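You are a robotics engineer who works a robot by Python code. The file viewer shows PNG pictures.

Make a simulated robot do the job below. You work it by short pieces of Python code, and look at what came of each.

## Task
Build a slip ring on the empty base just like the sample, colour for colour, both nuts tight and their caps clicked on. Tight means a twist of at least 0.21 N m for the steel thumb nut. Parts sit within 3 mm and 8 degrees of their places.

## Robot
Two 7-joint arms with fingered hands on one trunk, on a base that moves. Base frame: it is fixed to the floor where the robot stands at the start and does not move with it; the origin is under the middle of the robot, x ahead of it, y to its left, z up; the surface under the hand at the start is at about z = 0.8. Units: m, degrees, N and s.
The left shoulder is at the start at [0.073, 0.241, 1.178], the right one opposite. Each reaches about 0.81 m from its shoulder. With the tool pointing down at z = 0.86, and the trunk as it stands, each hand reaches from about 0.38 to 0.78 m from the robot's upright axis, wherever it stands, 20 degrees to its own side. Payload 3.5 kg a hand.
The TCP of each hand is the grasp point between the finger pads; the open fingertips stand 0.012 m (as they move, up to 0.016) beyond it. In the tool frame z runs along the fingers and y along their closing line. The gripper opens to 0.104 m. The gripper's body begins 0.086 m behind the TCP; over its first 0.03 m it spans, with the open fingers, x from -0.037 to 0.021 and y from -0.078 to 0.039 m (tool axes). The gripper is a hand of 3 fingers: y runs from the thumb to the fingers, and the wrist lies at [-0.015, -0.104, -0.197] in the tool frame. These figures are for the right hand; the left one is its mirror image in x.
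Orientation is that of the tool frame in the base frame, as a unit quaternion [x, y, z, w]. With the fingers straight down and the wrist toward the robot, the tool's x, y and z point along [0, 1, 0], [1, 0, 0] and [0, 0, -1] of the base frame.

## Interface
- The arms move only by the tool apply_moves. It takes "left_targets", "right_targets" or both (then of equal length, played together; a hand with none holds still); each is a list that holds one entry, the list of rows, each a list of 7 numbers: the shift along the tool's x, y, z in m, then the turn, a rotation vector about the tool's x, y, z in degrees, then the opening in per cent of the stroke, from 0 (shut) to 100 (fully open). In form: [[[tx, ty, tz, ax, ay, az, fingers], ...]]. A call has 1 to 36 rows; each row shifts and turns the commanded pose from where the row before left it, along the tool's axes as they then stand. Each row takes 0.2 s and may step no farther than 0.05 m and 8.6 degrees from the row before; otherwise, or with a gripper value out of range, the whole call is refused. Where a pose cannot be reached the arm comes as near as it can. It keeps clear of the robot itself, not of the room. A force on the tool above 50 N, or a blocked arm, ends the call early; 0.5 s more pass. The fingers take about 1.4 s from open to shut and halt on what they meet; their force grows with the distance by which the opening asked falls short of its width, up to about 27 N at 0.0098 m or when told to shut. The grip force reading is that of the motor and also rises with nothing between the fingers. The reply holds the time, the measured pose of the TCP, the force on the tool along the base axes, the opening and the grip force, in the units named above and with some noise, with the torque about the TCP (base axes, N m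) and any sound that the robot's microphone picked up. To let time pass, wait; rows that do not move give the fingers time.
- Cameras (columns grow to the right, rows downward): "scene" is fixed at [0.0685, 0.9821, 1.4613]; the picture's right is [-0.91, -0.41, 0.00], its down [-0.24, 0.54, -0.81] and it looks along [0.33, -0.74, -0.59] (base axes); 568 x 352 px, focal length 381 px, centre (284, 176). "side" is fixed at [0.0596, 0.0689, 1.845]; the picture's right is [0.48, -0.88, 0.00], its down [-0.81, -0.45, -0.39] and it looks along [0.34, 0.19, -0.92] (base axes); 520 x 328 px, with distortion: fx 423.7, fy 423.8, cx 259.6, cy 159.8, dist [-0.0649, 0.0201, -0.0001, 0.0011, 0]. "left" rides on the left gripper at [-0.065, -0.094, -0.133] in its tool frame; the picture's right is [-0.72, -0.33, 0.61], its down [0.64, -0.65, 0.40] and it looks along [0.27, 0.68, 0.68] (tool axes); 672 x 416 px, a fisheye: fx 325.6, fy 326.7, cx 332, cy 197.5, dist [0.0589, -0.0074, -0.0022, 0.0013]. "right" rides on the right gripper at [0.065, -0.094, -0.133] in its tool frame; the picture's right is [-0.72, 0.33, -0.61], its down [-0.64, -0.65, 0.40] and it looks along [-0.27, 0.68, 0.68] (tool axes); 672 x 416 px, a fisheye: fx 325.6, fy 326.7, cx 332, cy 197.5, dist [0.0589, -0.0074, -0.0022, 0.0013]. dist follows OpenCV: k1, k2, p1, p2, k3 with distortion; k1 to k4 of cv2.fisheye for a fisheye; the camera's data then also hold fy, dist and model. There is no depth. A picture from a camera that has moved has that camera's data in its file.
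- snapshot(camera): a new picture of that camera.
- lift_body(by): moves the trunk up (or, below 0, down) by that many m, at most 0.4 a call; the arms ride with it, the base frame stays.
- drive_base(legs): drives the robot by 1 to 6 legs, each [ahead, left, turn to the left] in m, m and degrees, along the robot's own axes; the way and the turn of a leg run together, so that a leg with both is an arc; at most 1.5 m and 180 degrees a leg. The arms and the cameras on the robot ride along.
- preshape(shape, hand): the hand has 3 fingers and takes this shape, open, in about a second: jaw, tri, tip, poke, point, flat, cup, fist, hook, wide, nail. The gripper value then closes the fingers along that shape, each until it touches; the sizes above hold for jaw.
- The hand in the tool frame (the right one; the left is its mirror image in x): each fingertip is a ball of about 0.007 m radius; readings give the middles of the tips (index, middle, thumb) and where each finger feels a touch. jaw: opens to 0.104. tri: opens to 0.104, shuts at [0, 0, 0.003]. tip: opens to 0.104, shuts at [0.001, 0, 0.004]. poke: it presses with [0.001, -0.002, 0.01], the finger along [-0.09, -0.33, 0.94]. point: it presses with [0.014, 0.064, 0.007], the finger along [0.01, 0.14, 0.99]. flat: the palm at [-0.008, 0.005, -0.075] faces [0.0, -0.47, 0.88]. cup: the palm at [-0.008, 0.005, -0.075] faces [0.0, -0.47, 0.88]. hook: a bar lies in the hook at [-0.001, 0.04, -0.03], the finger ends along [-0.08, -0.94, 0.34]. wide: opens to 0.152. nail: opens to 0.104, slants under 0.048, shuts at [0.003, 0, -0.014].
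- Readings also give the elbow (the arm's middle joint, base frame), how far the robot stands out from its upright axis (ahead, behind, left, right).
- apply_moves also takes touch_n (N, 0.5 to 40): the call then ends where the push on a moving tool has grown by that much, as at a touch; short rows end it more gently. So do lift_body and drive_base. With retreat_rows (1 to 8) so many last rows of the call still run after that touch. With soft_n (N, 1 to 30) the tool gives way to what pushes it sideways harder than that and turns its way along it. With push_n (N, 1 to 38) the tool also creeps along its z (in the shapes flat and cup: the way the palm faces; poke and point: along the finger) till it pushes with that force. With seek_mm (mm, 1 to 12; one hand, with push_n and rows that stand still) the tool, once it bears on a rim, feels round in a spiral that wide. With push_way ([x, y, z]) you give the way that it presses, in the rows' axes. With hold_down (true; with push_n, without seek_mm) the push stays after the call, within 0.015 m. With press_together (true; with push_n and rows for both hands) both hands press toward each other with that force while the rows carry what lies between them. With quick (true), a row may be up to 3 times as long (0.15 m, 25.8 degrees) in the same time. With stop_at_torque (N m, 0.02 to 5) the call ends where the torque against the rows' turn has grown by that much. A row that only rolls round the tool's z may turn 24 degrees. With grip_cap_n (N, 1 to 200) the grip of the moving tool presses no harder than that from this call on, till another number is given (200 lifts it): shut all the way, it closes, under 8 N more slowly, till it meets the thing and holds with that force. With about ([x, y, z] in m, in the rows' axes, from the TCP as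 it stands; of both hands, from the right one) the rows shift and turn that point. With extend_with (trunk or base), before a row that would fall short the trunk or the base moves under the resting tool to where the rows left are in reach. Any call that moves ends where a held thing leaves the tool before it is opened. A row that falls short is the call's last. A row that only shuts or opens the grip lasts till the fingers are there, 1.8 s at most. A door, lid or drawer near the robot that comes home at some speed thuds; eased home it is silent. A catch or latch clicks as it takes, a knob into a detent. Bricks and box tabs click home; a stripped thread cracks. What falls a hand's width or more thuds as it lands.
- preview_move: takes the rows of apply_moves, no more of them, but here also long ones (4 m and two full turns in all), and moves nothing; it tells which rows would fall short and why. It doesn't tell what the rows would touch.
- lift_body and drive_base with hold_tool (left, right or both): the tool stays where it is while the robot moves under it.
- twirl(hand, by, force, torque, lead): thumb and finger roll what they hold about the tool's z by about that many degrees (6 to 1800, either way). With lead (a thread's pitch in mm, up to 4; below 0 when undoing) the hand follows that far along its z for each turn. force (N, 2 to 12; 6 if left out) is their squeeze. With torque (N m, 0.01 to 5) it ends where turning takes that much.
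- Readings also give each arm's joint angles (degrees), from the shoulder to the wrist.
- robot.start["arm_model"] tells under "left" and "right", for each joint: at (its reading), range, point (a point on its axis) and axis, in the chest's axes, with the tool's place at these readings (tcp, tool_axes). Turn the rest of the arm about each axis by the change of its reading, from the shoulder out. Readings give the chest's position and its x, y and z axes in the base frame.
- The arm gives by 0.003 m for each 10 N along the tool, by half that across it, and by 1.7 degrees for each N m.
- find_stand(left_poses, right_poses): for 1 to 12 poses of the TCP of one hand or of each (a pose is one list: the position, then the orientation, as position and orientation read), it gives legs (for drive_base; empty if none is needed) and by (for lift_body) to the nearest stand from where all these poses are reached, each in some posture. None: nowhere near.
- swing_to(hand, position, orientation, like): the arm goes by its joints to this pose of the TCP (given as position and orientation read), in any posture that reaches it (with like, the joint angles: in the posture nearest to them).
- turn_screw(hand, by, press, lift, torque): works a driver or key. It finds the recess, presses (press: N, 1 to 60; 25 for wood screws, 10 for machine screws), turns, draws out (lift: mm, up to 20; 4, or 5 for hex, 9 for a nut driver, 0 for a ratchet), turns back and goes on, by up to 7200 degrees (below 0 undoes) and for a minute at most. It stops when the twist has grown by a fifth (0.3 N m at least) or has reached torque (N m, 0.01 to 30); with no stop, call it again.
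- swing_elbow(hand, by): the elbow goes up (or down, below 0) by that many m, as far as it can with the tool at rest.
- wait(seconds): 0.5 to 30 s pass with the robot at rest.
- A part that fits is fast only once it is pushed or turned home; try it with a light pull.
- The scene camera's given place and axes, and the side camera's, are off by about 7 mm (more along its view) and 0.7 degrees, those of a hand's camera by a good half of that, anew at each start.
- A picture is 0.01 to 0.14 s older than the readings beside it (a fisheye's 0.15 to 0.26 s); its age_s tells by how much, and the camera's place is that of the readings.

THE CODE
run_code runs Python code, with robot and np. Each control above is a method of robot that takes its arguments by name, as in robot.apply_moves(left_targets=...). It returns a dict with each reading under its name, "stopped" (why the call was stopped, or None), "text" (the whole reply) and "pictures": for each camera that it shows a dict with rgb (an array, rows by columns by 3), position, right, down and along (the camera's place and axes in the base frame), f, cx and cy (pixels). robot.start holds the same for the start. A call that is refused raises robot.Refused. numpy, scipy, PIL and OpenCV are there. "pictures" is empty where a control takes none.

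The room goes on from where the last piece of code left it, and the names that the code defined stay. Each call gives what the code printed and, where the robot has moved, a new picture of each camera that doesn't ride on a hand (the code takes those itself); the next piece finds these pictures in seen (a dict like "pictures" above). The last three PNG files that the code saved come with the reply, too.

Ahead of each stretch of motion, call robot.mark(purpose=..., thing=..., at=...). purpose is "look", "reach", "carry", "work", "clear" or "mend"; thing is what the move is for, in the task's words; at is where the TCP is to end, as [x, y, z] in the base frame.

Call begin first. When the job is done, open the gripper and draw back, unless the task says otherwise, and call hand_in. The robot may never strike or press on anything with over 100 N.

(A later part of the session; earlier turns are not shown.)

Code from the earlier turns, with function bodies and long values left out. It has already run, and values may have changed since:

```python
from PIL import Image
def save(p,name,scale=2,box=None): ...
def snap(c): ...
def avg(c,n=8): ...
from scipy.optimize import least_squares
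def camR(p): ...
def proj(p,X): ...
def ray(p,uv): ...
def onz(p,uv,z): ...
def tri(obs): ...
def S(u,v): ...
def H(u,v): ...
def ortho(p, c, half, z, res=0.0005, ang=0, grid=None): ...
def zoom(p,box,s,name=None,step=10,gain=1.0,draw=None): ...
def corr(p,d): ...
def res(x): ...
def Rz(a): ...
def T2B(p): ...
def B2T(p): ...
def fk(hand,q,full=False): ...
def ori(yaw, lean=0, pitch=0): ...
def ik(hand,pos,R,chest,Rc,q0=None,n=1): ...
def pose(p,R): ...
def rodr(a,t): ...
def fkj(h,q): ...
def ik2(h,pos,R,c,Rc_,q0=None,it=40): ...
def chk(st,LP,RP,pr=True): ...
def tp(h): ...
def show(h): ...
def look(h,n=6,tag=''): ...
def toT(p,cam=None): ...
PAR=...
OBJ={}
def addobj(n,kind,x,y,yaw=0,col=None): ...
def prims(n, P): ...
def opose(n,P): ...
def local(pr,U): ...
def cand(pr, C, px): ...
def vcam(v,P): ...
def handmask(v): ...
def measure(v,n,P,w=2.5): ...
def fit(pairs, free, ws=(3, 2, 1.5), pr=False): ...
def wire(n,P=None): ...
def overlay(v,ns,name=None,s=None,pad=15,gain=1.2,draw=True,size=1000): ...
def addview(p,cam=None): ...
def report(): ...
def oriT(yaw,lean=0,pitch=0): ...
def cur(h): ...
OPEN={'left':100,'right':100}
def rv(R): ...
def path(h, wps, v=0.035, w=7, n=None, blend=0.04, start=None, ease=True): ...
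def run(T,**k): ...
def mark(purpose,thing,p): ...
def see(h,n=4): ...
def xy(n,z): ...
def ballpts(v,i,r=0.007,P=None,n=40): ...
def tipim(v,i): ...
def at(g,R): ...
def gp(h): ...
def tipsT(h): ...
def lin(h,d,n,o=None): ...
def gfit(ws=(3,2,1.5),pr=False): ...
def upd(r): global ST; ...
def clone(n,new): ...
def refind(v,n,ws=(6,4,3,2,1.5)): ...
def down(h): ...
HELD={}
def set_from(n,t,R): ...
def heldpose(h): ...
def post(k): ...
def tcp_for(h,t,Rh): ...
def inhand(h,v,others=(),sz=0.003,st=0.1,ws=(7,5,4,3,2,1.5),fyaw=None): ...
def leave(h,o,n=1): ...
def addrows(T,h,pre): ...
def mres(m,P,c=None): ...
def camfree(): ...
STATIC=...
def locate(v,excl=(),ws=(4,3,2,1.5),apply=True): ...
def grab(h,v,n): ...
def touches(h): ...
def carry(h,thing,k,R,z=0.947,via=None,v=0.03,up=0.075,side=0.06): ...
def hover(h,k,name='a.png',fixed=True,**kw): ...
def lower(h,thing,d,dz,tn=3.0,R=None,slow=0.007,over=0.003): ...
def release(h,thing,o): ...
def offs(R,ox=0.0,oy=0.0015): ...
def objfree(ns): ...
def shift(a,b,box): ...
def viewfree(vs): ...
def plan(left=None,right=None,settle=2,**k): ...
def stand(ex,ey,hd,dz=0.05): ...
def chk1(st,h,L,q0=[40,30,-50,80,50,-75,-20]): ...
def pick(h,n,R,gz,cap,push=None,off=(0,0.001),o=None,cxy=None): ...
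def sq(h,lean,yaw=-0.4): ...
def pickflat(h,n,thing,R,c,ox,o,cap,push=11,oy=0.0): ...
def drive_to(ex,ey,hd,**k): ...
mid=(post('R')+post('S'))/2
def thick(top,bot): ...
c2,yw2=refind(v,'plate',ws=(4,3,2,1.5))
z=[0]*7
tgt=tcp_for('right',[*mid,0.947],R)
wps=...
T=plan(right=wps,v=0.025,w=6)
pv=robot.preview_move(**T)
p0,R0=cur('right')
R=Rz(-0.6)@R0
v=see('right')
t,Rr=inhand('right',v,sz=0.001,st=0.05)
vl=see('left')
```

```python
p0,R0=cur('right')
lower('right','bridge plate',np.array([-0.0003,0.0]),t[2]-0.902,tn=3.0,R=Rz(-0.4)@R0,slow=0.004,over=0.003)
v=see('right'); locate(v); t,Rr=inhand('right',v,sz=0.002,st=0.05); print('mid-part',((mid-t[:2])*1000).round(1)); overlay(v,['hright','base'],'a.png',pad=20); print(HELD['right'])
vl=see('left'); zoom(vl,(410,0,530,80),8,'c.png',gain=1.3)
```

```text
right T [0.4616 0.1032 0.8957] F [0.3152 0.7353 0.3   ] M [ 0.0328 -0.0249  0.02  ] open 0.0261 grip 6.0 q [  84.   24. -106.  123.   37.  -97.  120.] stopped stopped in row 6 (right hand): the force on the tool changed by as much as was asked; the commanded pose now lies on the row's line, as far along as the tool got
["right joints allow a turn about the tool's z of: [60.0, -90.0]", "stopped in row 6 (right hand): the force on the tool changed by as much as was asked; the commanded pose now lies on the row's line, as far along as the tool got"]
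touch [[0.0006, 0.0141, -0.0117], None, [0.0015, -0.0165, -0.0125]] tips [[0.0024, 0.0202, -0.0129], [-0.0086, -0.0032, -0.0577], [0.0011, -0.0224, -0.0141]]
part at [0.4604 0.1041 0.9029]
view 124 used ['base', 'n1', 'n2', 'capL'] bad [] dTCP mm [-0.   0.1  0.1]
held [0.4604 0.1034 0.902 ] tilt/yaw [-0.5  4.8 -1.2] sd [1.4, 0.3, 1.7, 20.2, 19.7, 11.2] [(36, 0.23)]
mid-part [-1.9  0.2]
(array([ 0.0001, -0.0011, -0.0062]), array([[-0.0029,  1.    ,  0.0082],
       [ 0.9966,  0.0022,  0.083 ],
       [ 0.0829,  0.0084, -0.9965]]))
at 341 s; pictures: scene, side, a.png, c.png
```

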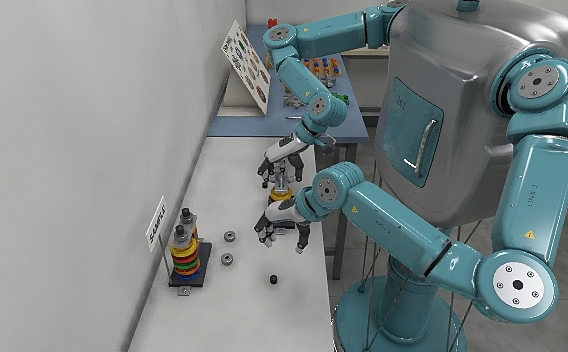

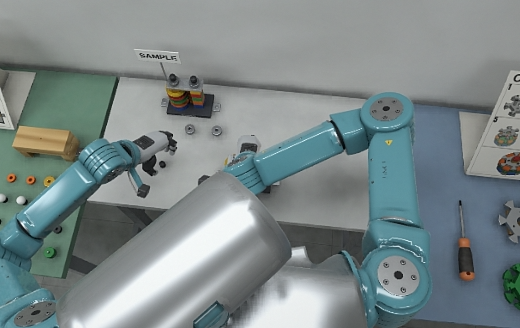

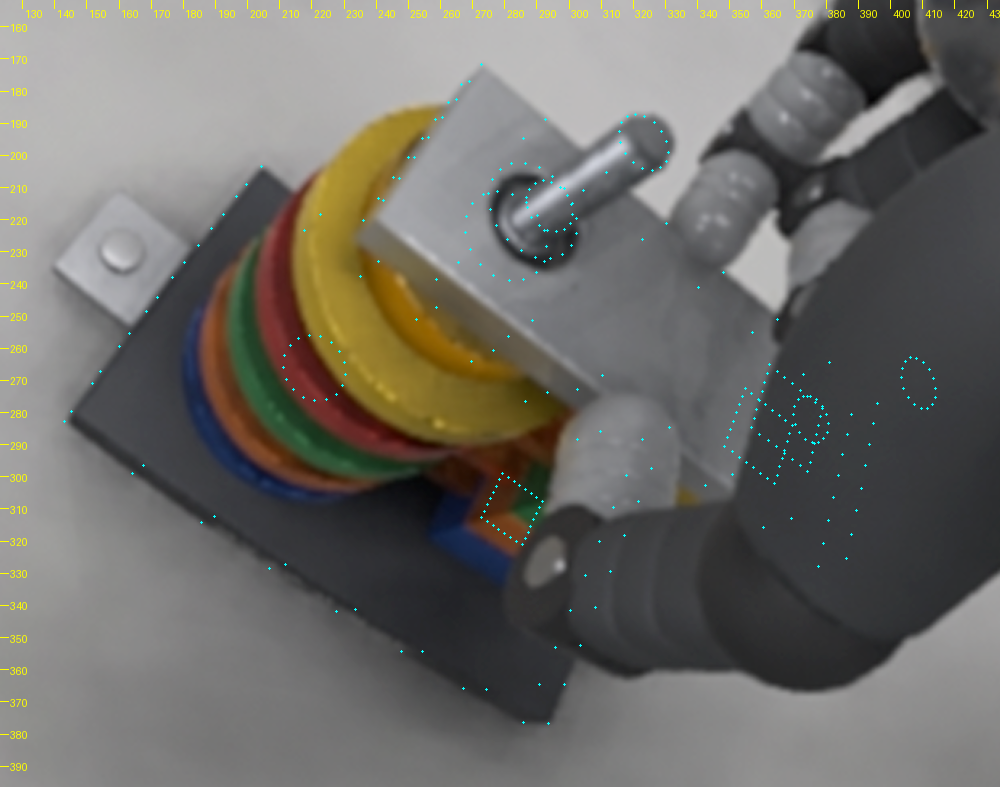

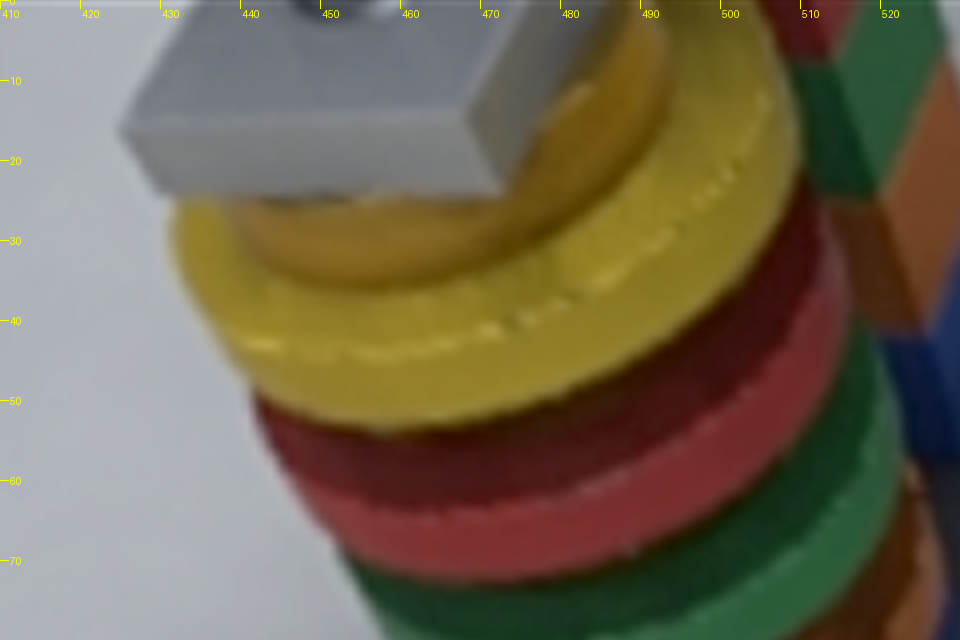

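```python
print({k:round(x,4) for k,x in PAR.items() if k.split('.')[0] in ('sbase','sample','samp','n1','n2','capL','capR','base')}); print(list(OBJ)); print(STATIC)
def pv(h,wps,v=0.08,w=16,**k):
    rows=path(h,wps,v=v,w=w,**k)[0]; t=robot.preview_move(**{h+'_targets':[rows]})['text']; return t.split('\n')[0][:260]
for yw_ in (-15,-35,-50,-65):
    Rl=oriT(yw_,0)
    print(yw_,'n2',pv('left',[(np.array([0.5835,0.2019,0.86]),Rl,40),(np.array([0.5835,0.2019,0.8045]),Rl,40)]))
    print(yw_,'n1',pv('left',[(np.array([0.5808,0.2755,0.86]),Rl,40),(np.array([0.5808,0.2755,0.8045]),Rl,40)]))
p0,R0=cur('right')
for yw_ in (70,90,110):
    Rr=oriT(yw_,0)
    w0=[(p0+[0,0,0.05],None,42),(p0+[0.03,-0.04,0.055],oriT(25,0),42),(np.array([0.53,-0.04,0.92]),Rr,42),(np.array([0.507,-0.012,0.805]),Rr,42)]
    print(yw_,pv('right',w0)); print(pv('right',w0+[(np.array([0.49,0.0,0.94]),Rr,42),(np.r_[post('S'),0.955],Rr,42),(np.r_[post('S'),0.93],Rr,42)]))
```

```text
{'n1.x': 0.5808, 'n1.y': 0.2755, 'n1.z': 0, 'n1.yaw': np.float64(0.0), 'n1.rx': 0, 'n1.ry': 0, 'n2.x': 0.5835, 'n2.y': 0.2019, 'n2.z': 0, 'n2.yaw': np.float64(0.0), 'n2.rx': 0, 'n2.ry': 0, 'capL.x': 0.472, 'capL.y': 0.3318, 'capL.z': 0, 'capL.yaw': np.float64(0.0), 'capL.rx': 0, 'capL.ry': 0, 'capR.x': 0.5068, 'capR.y': -0.012, 'capR.z': 0, 'capR.yaw': np.float64(0.0), 'capR.rx': 0, 'capR.ry': 0, 'base.x': 0.4585, 'base.y': 0.1036, 'base.z': 0, 'base.yaw': -0.0075, 'base.rx': 0, 'base.ry': 0}
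['dblue', 'dorange', 'dgreen', 'dred', 'dyellow', 'r1', 'r2', 'r3', 'r4', 'n1', 'n2', 'r5', 'bb', 'bo', 'bg', 'br', 'by', 'plate', 'capL', 'capR', 'base', 'dblue2', 'tmp', 'hleft', 'hright', 'hb1', 'hd1', 'dgreen2', 'ring3', 'g3']
['base', 'n1', 'n2', 'capL', 'capR']
-15 n2 every row is in reach
-15 n1 every row is in reach
-35 n2 every row is in reach
-35 n1 every row is in reach
-50 n2 every row is in reach
-50 n1 every row is in reach
-65 n2 every row is in reach
-65 n1 every row is in reach
70 every row is in reach
every row is in reach
90 every row is in reach
every row is in reach
110 every row is in reach
every row is in reach
at 341 s; pictures: scene, side
```

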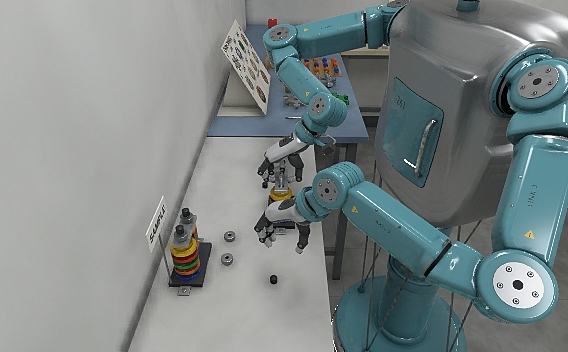

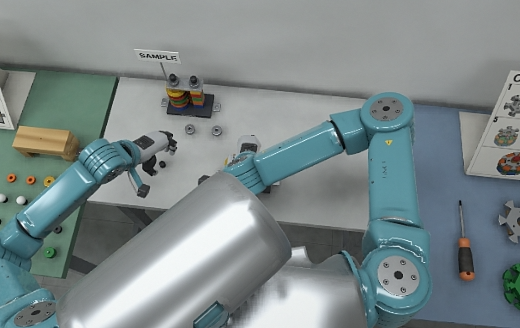

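```python
for k in 'SR':
  for yw_ in (-125,-110,-95,-80,-65,-45,-25,0,25,50):
    Rl=oriT(yw_,0)
    print(k,yw_,pv('left',[(np.array([0.5835,0.2019,0.82]),oriT(-60,0),40),(np.array([0.56,0.19,0.95]),oriT(-55,0),40),(np.r_[post(k),0.955],oriT(-50,0),40),(np.r_[post(k),0.915],oriT(-50,0),40),(np.r_[post(k),0.912],Rl,40)])[:150])
vl=see('left',8); zoom(vl,(185,85,285,185),10,'a.png',gain=1.3)
```

```text
S -125 left hand would fall short: row 7, 8 (row 7: the arm would meet the other arm; short by 0.039 m and 1.0 degrees; another posture of the arm reaches th
S -110 left hand would fall short: row 7, 8 (row 7: the arm would meet the other arm; short by 0.04 m and 1.0 degrees; another posture of the arm reaches the
S -95 left hand would fall short: row 7, 8 (row 7: the arm would meet the other arm; short by 0.04 m and 1.0 degrees; another posture of the arm reaches the
S -80 left hand would fall short: row 7, 8 (row 7: the arm would meet the other arm; short by 0.041 m and 1.0 degrees; another posture of the arm reaches th
S -65 left hand would fall short: row 7, 8 (row 7: the arm would meet the other arm; short by 0.042 m and 1.0 degrees; another posture of the arm reaches th
S -45 left hand would fall short: row 7, 8, 9 (row 7: the arm would meet the other arm; short by 0.019 m and 1.0 degrees; the last pose is in reach with the
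S -25 left hand would fall short: row 7, 8, 9, 10 (row 7: the arm would meet the other arm; short by 0.036 m and 1.0 degrees; the last pose is in reach with
S 0 left hand would fall short: row 7, 8, 9, 10, 11, 12 (row 7: the arm would meet the other arm; short by 0.027 m and 1.0 degrees; the last pose is in re
S 25 left hand would fall short: row 7, 8, 9, 10, 11, 12, 13 (row 7: the arm would meet the other arm; short by 0.039 m and 1.0 degrees; the last pose is i
S 50 left hand would fall short: row 7, 8, 9, 10, 11, 12, 13, 14, 15 (row 7: the arm would meet the other arm; short by 0.034 m and 1.0 degrees; the last p
R -125 every row is in reach
R -110 every row is in reach
R -95 every row is in reach
R -80 every row is in reach
R -65 every row is in reach
R -45 every row is in reach
R -25 left hand would fall short: row 10 (row 10: the arm would meet the other arm; short by 0.0 m and 4.0 degrees; the last pose is in reach with the trunk
R 0 left hand would fall short: row 9, 10, 11 (row 9: the arm would meet the other arm; short by 0.001 m and 14.0 degrees; the last pose is in reach with 
R 25 left hand would fall short: row 9, 10, 11, 12, 13 (row 9: the arm would meet the other arm; short by 0.0 m and 10.0 degrees; the last pose is in reach
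R 50 left hand would fall short: row 9, 10, 11, 12, 13, 14 (row 9: the arm would meet the other arm; short by 0.001 m and 17.0 degrees; the last pose is in
at 341 s; pictures: scene, side, a.png
```

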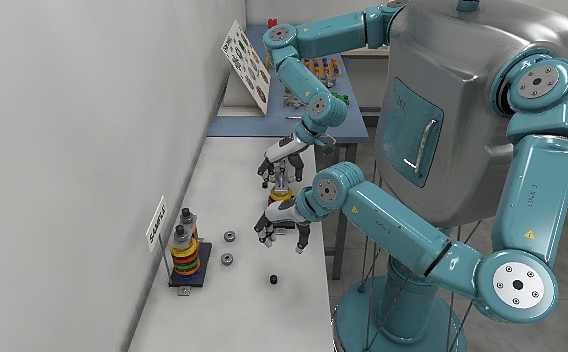

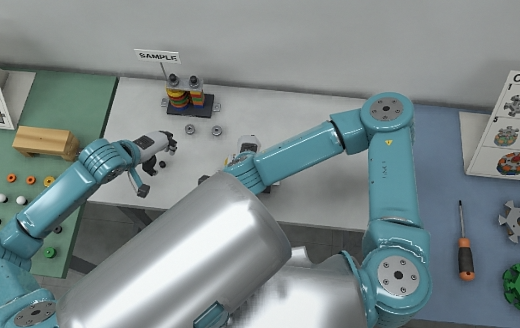

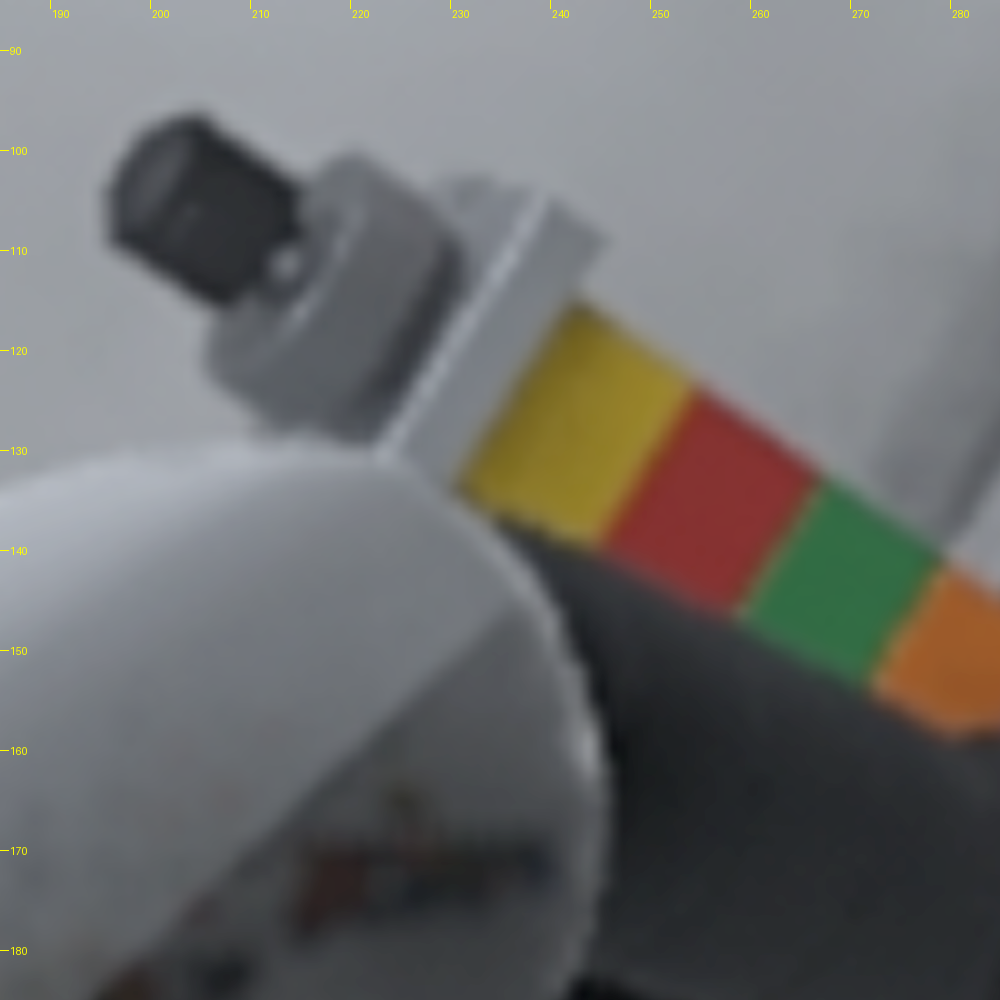

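```python
release('right','bridge plate',42)
PAR['plate.x'],PAR['plate.y']=mid; PAR['plate.z']=0.902-0.8006; PAR['plate.yaw']=np.radians(-0.4)
p0,R0=cur('right'); Rl=oriT(-60,0); tl=at([0.5835,0.2019,0.838],Rl)
mark('reach','thumb nut',tl)
upd(robot.preshape(shape='tip',hand='left')); OPEN['left']=100
T=plan(right=[(p0+[0,0,0.045],None,42),(p0+[0.025,-0.03,0.06],oriT(20,0),40),(np.array([0.52,-0.02,0.935]),oriT(62,0),34),(np.array([0.51,-0.085,0.895]),oriT(90,0),30)],
       left=[(tl+[-0.02,0.015,0.03],oriT(-52,0),45),(tl,Rl,42)],v=0.03)
print(len(T['left_targets'][0])); t_=robot.preview_move(**T)['text']; print(t_)
if 'fall short' not in t_:
    run(T); v=see('left'); locate(v,['n2']); c,_=refind(v,'n2'); overlay(v,['tmp'],'a.png',pad=60); print(tipsT('left'))
    vr=see('right'); locate(vr); Image.fromarray(vr['rgb']).save('b.png')
```

```text
right T [0.4616 0.1032 0.8955] F [-0.6171 -0.1707 -0.1   ] M [ 0.0026  0.0315 -0.02  ] open 0.0439 grip 0.0 q [  84.   24. -106.  123.   37.  -97.  120.] stopped None
["right joints allow a turn about the tool's z of: [60.0, -90.0]"]
19
every row is in reach
left fingertips at the last pose, as now bent (base frame): [[0.501, 0.381, 0.84], [0.457, 0.425, 0.89], [0.407, 0.451, 0.842]]
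right fingertips at the last pose, as now bent (base frame): [[0.489, 0.149, 0.909], [0.511, 0.122, 0.943], [0.512, 0.094, 0.91]]
left T [0.5822 0.2025 0.8433] F [-0.1444  0.1707  0.8   ] M [0.0026 0.0315 0.    ] open 0.045 grip 0.0 q [ 61.   7. -60.  56.  72. -59. -42.] stopped None
right T [ 0.5087 -0.0842  0.8946] F [-0.4333  1.2737 -0.9   ] M [-0.0039 -0.0092 -0.02  ] open 0.0312 grip 0.0 q [  97.   71. -117.  108.  116.  -38.  -58.] stopped None
["left joints allow a turn about the tool's z of: [20.0, -130.0]", "right joints allow a turn about the tool's z of: [20.0, -160.0]"]
view 127 used ['base', 'capR'] bad [] dTCP mm [-1.  -0.6  0. ]
n2 seen at [0.5836 0.2031] shift mm [0.1 1.2] yaw 0.0 n 32 res 0.54
[[0.5945 0.1766 0.8393]
 [0.587  0.2099 0.8901]
 [0.5662 0.2279 0.8404]]
view 128 used ['base', 'capR'] bad [] dTCP mm [-1.   1.1  0.5]
at 348 s; pictures: scene, side, a.png, b.png
```

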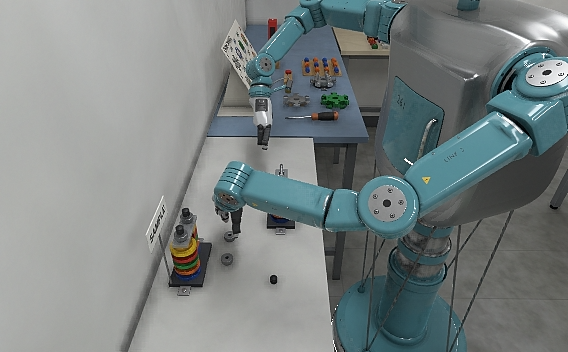

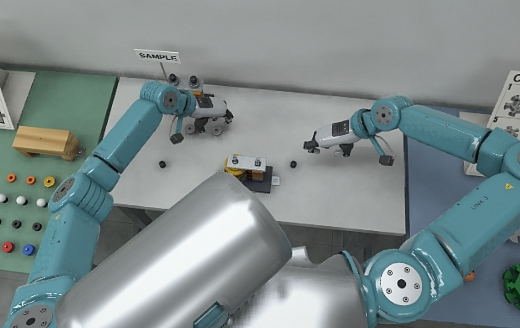

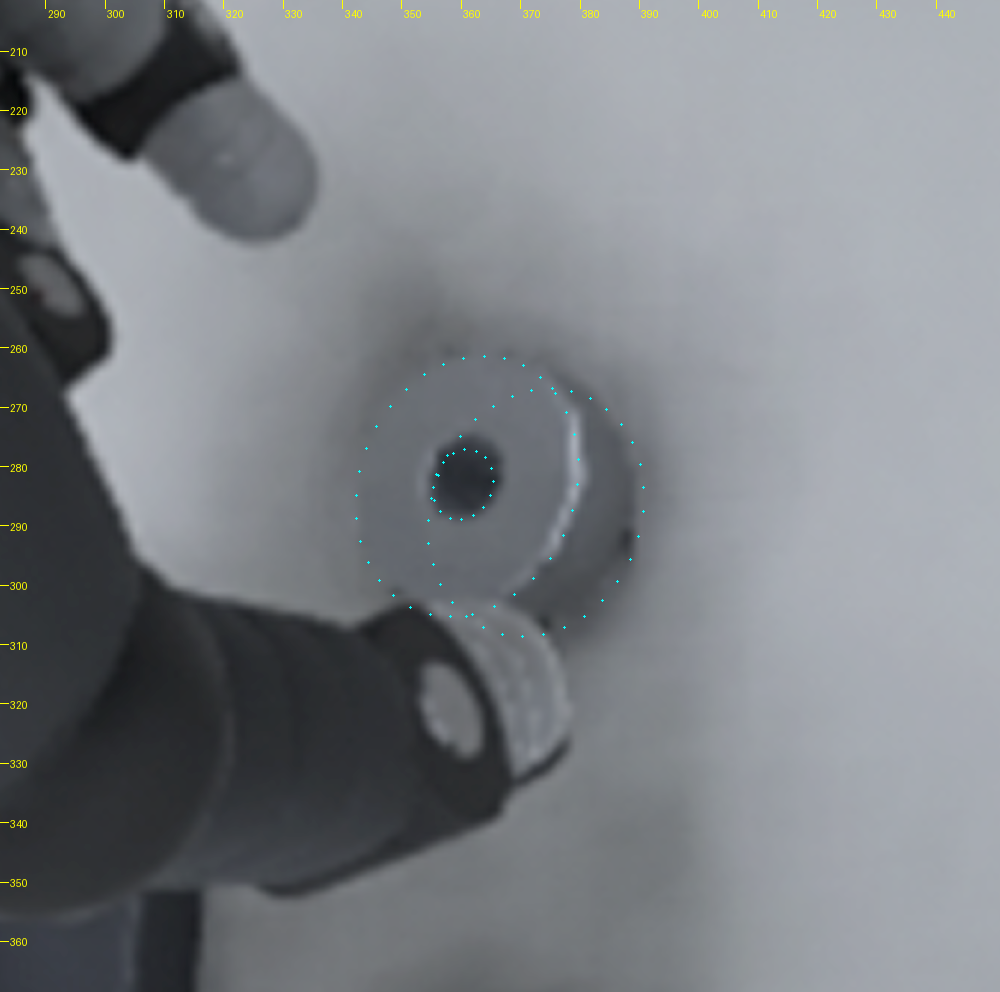

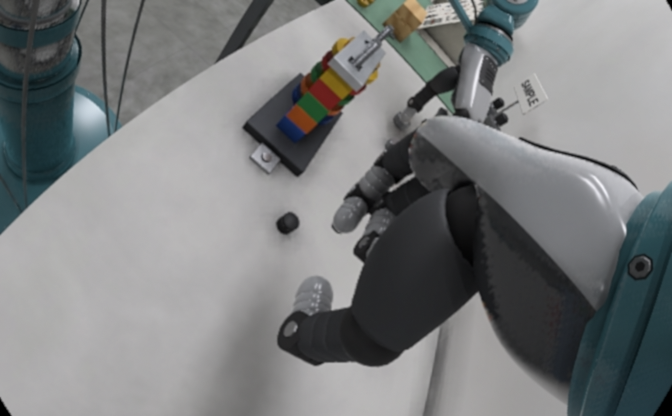

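```python
overlay(vr,['plate','base'],'a.png',pad=15); zoom(vr,(320,10,410,110),10,'b.png',gain=1.2)
print(xy('plate',0),opose('plate',PAR)[0],PAR['by.z'])
for k in 'SR':
  for yw_ in (-140,-110,-80,-50,-25,0,25):
    Rl=oriT(yw_,0)
    print(k,yw_,pv('left',[(np.array([0.56,0.19,0.95]),oriT(-55,0),40),(np.r_[post(k),0.955],oriT(-50,0),40),(np.r_[post(k),0.915],oriT(-50,0),40),(np.r_[post(k),0.912],Rl,40)])[:150])
cm=vcam(v,PAR); print(onz(cm,np.array([361.2,281.6]),0.8005+0.0135))
```

```text
[0.4585 0.1036 0.    ] [0.4585 0.1036 0.902 ] 0.8845
S -140 every row is in reach
S -110 every row is in reach
S -80 every row is in reach
S -50 every row is in reach
S -25 every row is in reach
S 0 every row is in reach
S 25 every row is in reach
R -140 every row is in reach
R -110 every row is in reach
R -80 every row is in reach
R -50 every row is in reach
R -25 every row is in reach
R 0 every row is in reach
R 25 every row is in reach
[0.583  0.2023 0.814 ]
at 348 s; pictures: scene, side, a.png, b.png
```

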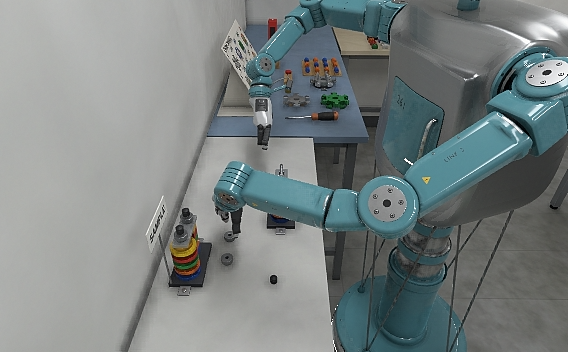

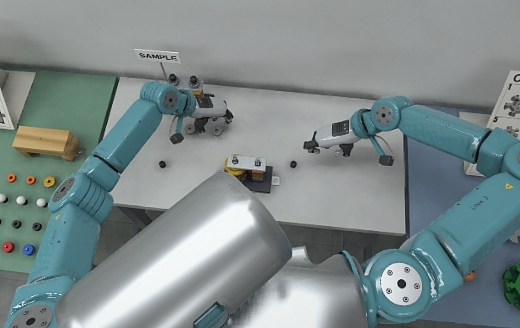

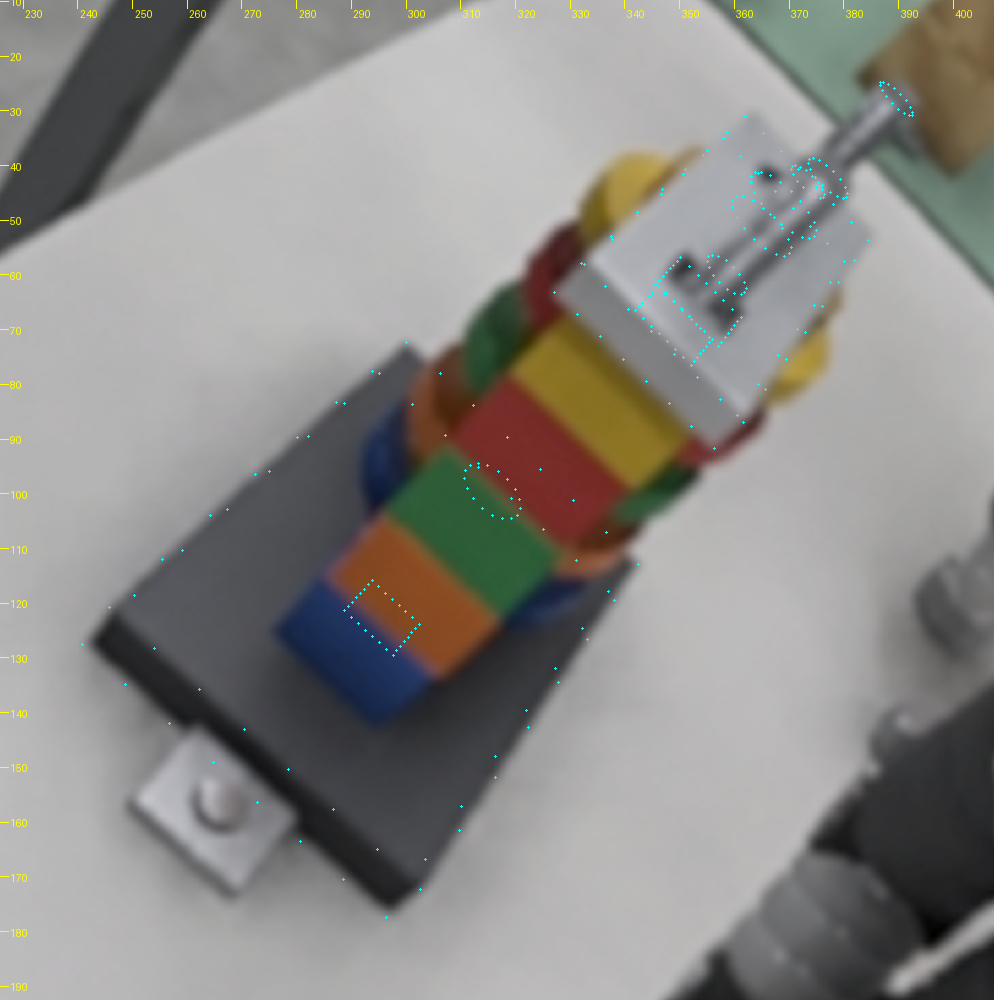

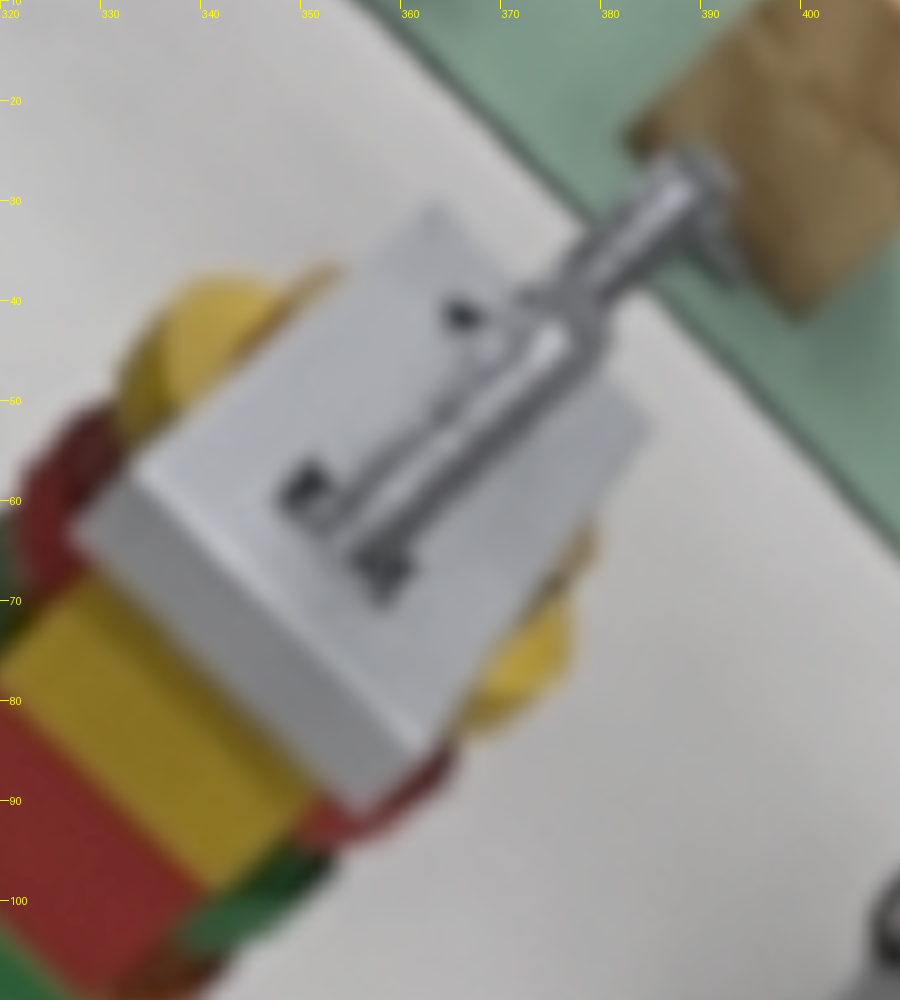

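```python
PAR['by.z']=0.8845-0.8006
c=np.array([0.5832,0.2024]); PAR['n2.x'],PAR['n2.y']=c
mark('reach','thumb nut',at(np.r_[c+offs(Rl,0.0015,0.0005),0.8095],Rl))
v=pick('left','n2',Rl,0.8093,8,off=offs(Rl,0.0015,0.0005),cxy=c)
print(HELD['left'],tipsT('left')); overlay(v,['hleft'],'a.png',pad=50)
```

```text
shift [  1.8   2.1 -29.5]
left T [0.5835 0.2049 0.813 ] F [-0.4071 -0.6959 -0.1   ] M [ 0.0328 -0.0249  0.    ] open 0.0243 grip 8.5 q [ 53.  -1. -66.  67.   6. -78.  72.] stopped None
["left joints allow a turn about the tool's z of: [100.0, -40.0]"]
touch [[-0.0008, 0.0134, 0.003], None, [-0.0002, -0.0132, 0.0031]] tips [[-0.0006, 0.0187, 0.0044], [0.0095, -0.003, -0.054], [-0.0002, -0.0177, 0.003]]
view 129 used [] bad [] dTCP mm [ 0.  0. -0.]
G [0.5835 0.2049 0.8085]
n2 seen at [0.5845 0.2013] shift mm [ 1.3 -1.1] yaw 0.0 n 25 res 0.48
in hand [-0.0037 -0.0007  0.0124]
(array([-0.0037, -0.0007,  0.0124]), array([[-0.4244,  0.9055,  0.0033],
       [ 0.9055,  0.4244,  0.003 ],
       [ 0.0013,  0.0043, -1.    ]])) [[0.6007 0.2123 0.8087]
 [0.5767 0.212  0.867 ]
 [0.5676 0.1972 0.8099]]
at 354 s; pictures: scene, side, a.png
```

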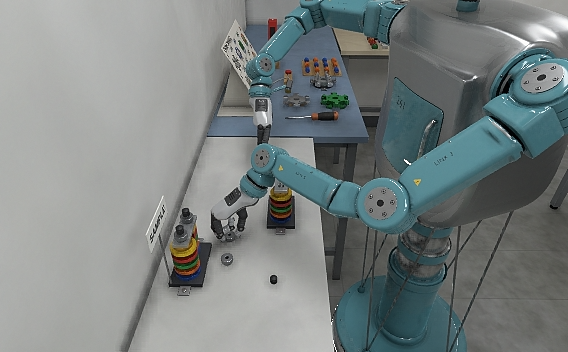

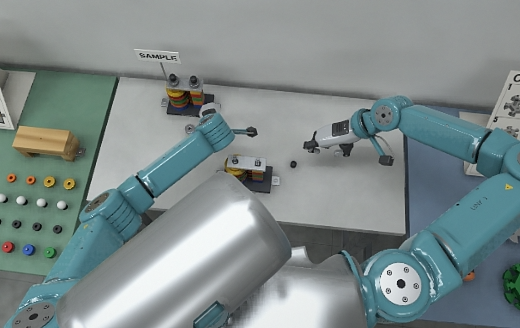

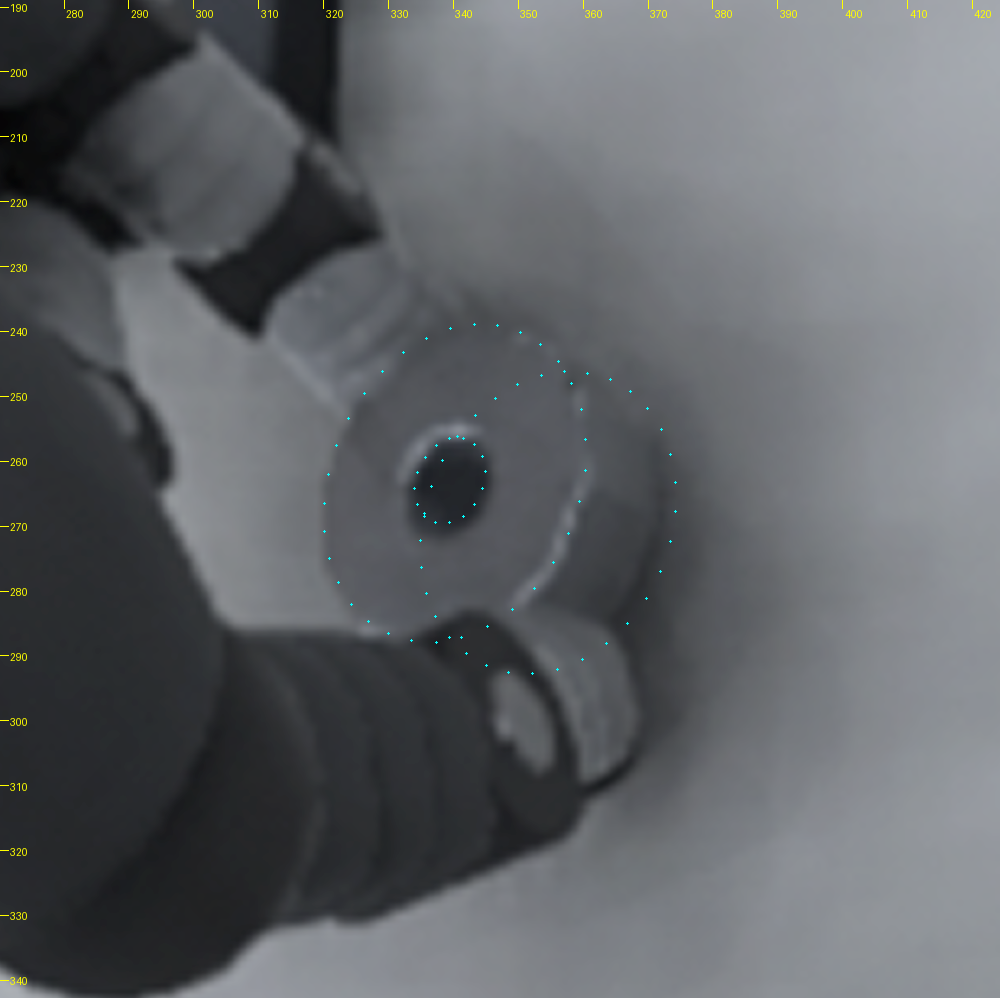

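```python
RN=oriT(-10,0); p0,R0=cur('left'); HELD['left']=(np.array([-0.0025,0.0,0.0124]),HELD['left'][1])
tgt=tcp_for('left',[*post('S'),0.945],RN); print(tgt)
wps=[(p0+[-0.004,-0.003,0.03],None,0),(np.array([0.545,0.14,0.93]),oriT(8,0),0),(tgt+[0.035,0.005,0.014],RN,0),(tgt,RN,0)]
T=plan(left=wps,v=0.028); t_=robot.preview_move(**T)['text']; print(len(T['left_targets'][0]),t_)
if 'fall short' not in t_:
    mark('carry','thumb nut',tgt); run(T); touches('left')
    STATIC[:]=['base','n1','capL','capR']
    v=see('left',6); v['skip']={'base':(1,2)}; locate(v); vr=see('right',6); vr['skip']={'base':(1,2)}; locate(vr)
    set_from('hleft',*heldpose('left'))
    overlay(v,['hleft','plate'],'a.png',pad=20); overlay(vr,['hleft','plate'],'b.png',pad=15)
```

```text
[0.4588 0.0791 0.9574]
14 every row is in reach
left fingertips at the last pose, as now bent (base frame): [[0.41, 0.256, 0.954], [0.385, 0.261, 1.012], [0.373, 0.249, 0.955]]
left T [0.4592 0.0787 0.9571] F [ 0.1838 -0.0788 -0.7   ] M [0.0223 0.0013 0.01  ] open 0.0239 grip 8.0 q [ 57.  -1. -70. 108.  20. -99.  56.] stopped None
["left joints allow a turn about the tool's z of: [150.0, -30.0]"]
touch [[-0.0008, 0.0144, 0.0049], None, [-0.0004, -0.0116, 0.0035]] tips [[-0.0009, 0.0177, 0.0043], [0.0089, -0.0029, -0.0573], [-0.0013, -0.018, 0.0038]]
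view 130 used ['base', 'capR'] bad [] dTCP mm [ 0.2 -0.3  0.2]
view 131 used ['base', 'capR'] bad [] dTCP mm [-0.9  1.   0.3]
at 357 s; pictures: scene, side, a.png, b.png
```

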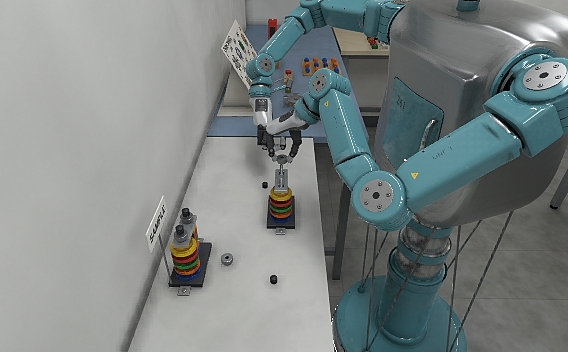

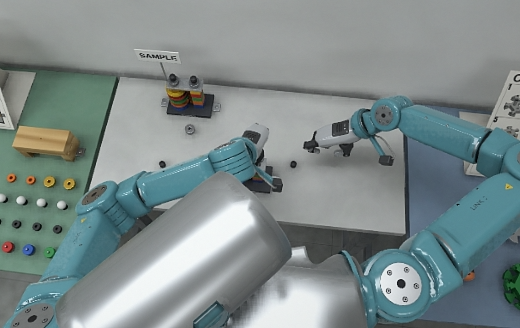

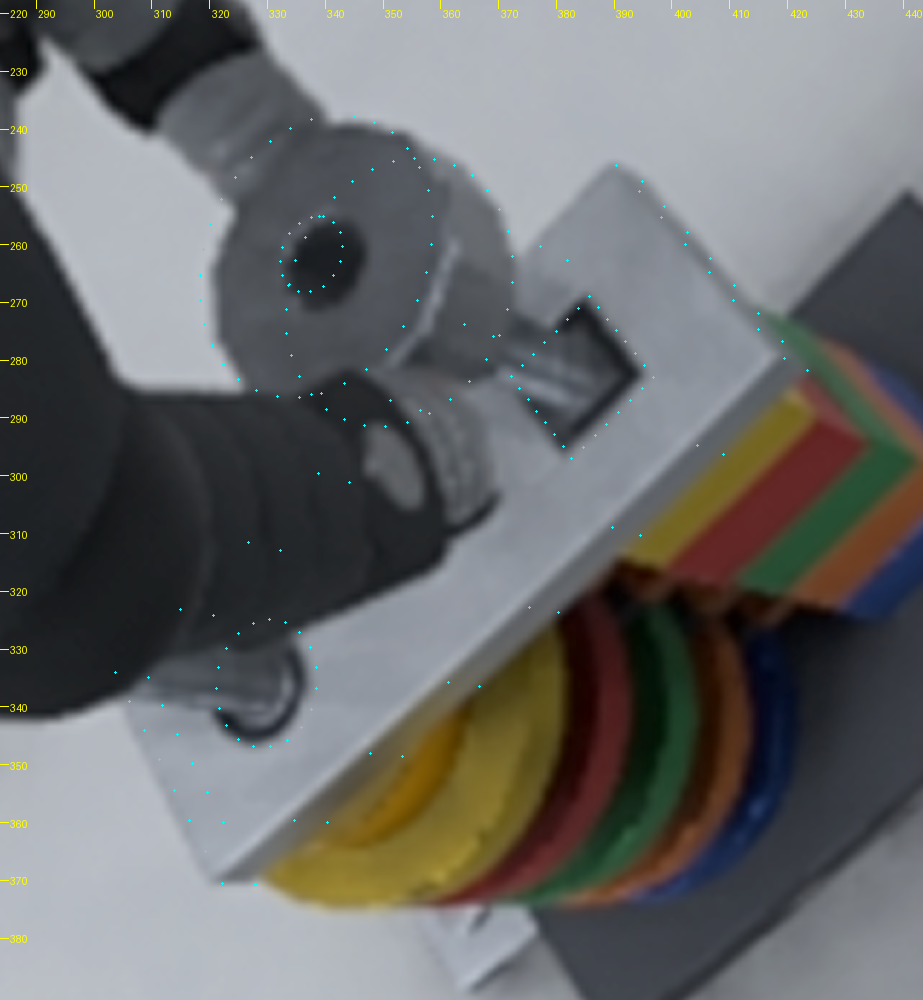

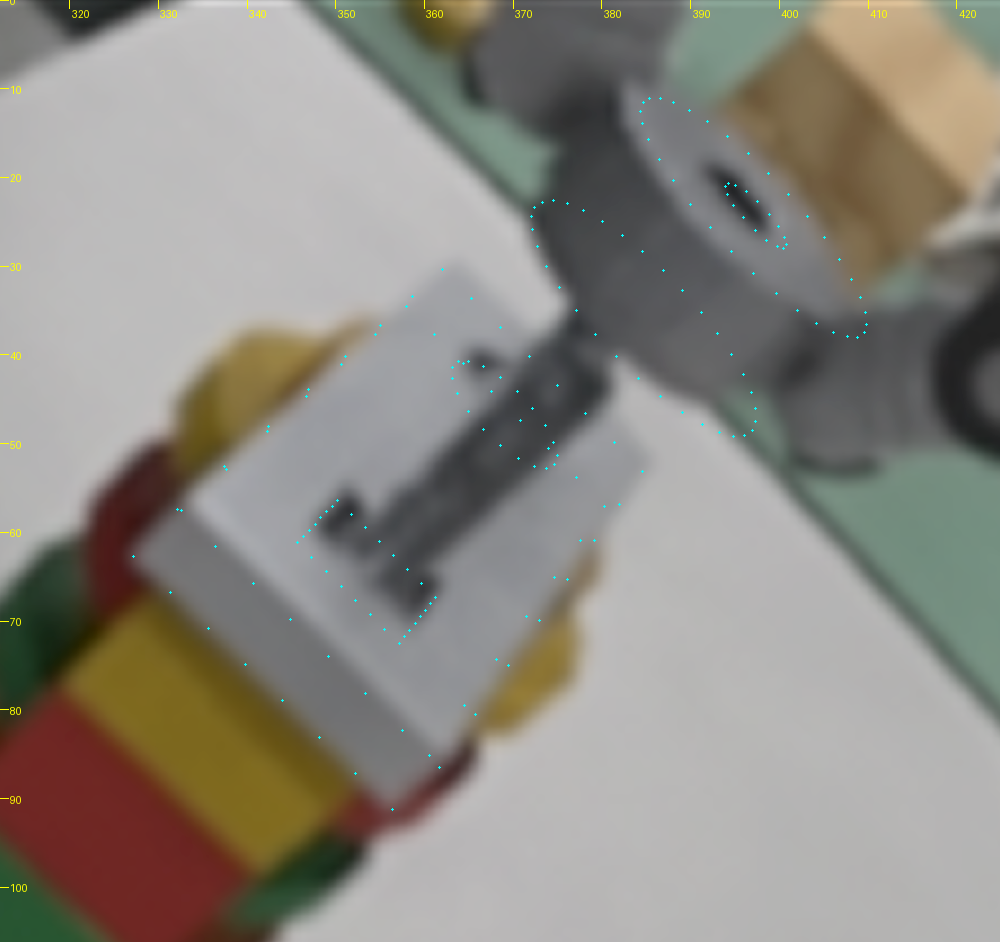

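```python
def tri2(obs):
    cs=[(vcam(a,PAR),np.array(b,float)) for a,b in obs]
    r=least_squares(lambda X:np.concatenate([np.ravel(proj(c_,X))-u for c_,u in cs]),np.r_[mid,0.93]); return r.x,r.fun
print('hole top',tri2([(v,(339.3,263.0)),(vr,(395.3,22.2))]))
print('stud foot',tri2([(v,(383.5,282.0)),(vr,(355.2,63.3))]))
print('stud top on ey',onz(vcam(vr,PAR),np.array([375.7,42.3]),0.937), proj(vcam(vr,PAR),np.r_[post('S'),0.937]),post('S'))
t,Rr=inhand('left',v,[vr],sz=0.002,st=0.05); print(((post('S')-t[:2])*1000).round(1),HELD['left'][0], t+Rr@[0,0,PAR['nH']])
overlay(v,['hleft','base'],'a.png',pad=20); zoom(vr,(345,0,420,75),13,'b.png',gain=1.3,draw=[proj(vcam(vr,PAR),np.array([[*post('S'),z] for z in np.arange(0.908,0.965,0.002)]))])
zoom(v,(310,230,410,310),10,'c.png',gain=1.3,draw=[proj(vcam(v,PAR),np.array([[*post('S'),z] for z in np.arange(0.908,0.965,0.002)]))])
```

```text
hole top (array([0.457 , 0.0753, 0.9587]), array([0.2814, 0.1944, 0.482 , 0.0431]))
stud foot (array([0.4584, 0.0763, 0.91  ]), array([-0.188 , -0.1183, -0.2784, -0.0499]))
stud top on ey [0.4576 0.0721 0.937 ] [377.5721  41.4704] [0.4583 0.0766]
held [0.4566 0.0752 0.945 ] tilt/yaw [  2.6  -0.5 -34.9] sd [0.3, 0.2, 0.2, 14.9, 21.0] [(30, 0.31), (42, 0.38)]
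[1.7 1.4] [-0.0036 -0.0022  0.0123] [0.4565 0.0746 0.9583]
at 357 s; pictures: a.png, b.png, c.png
```

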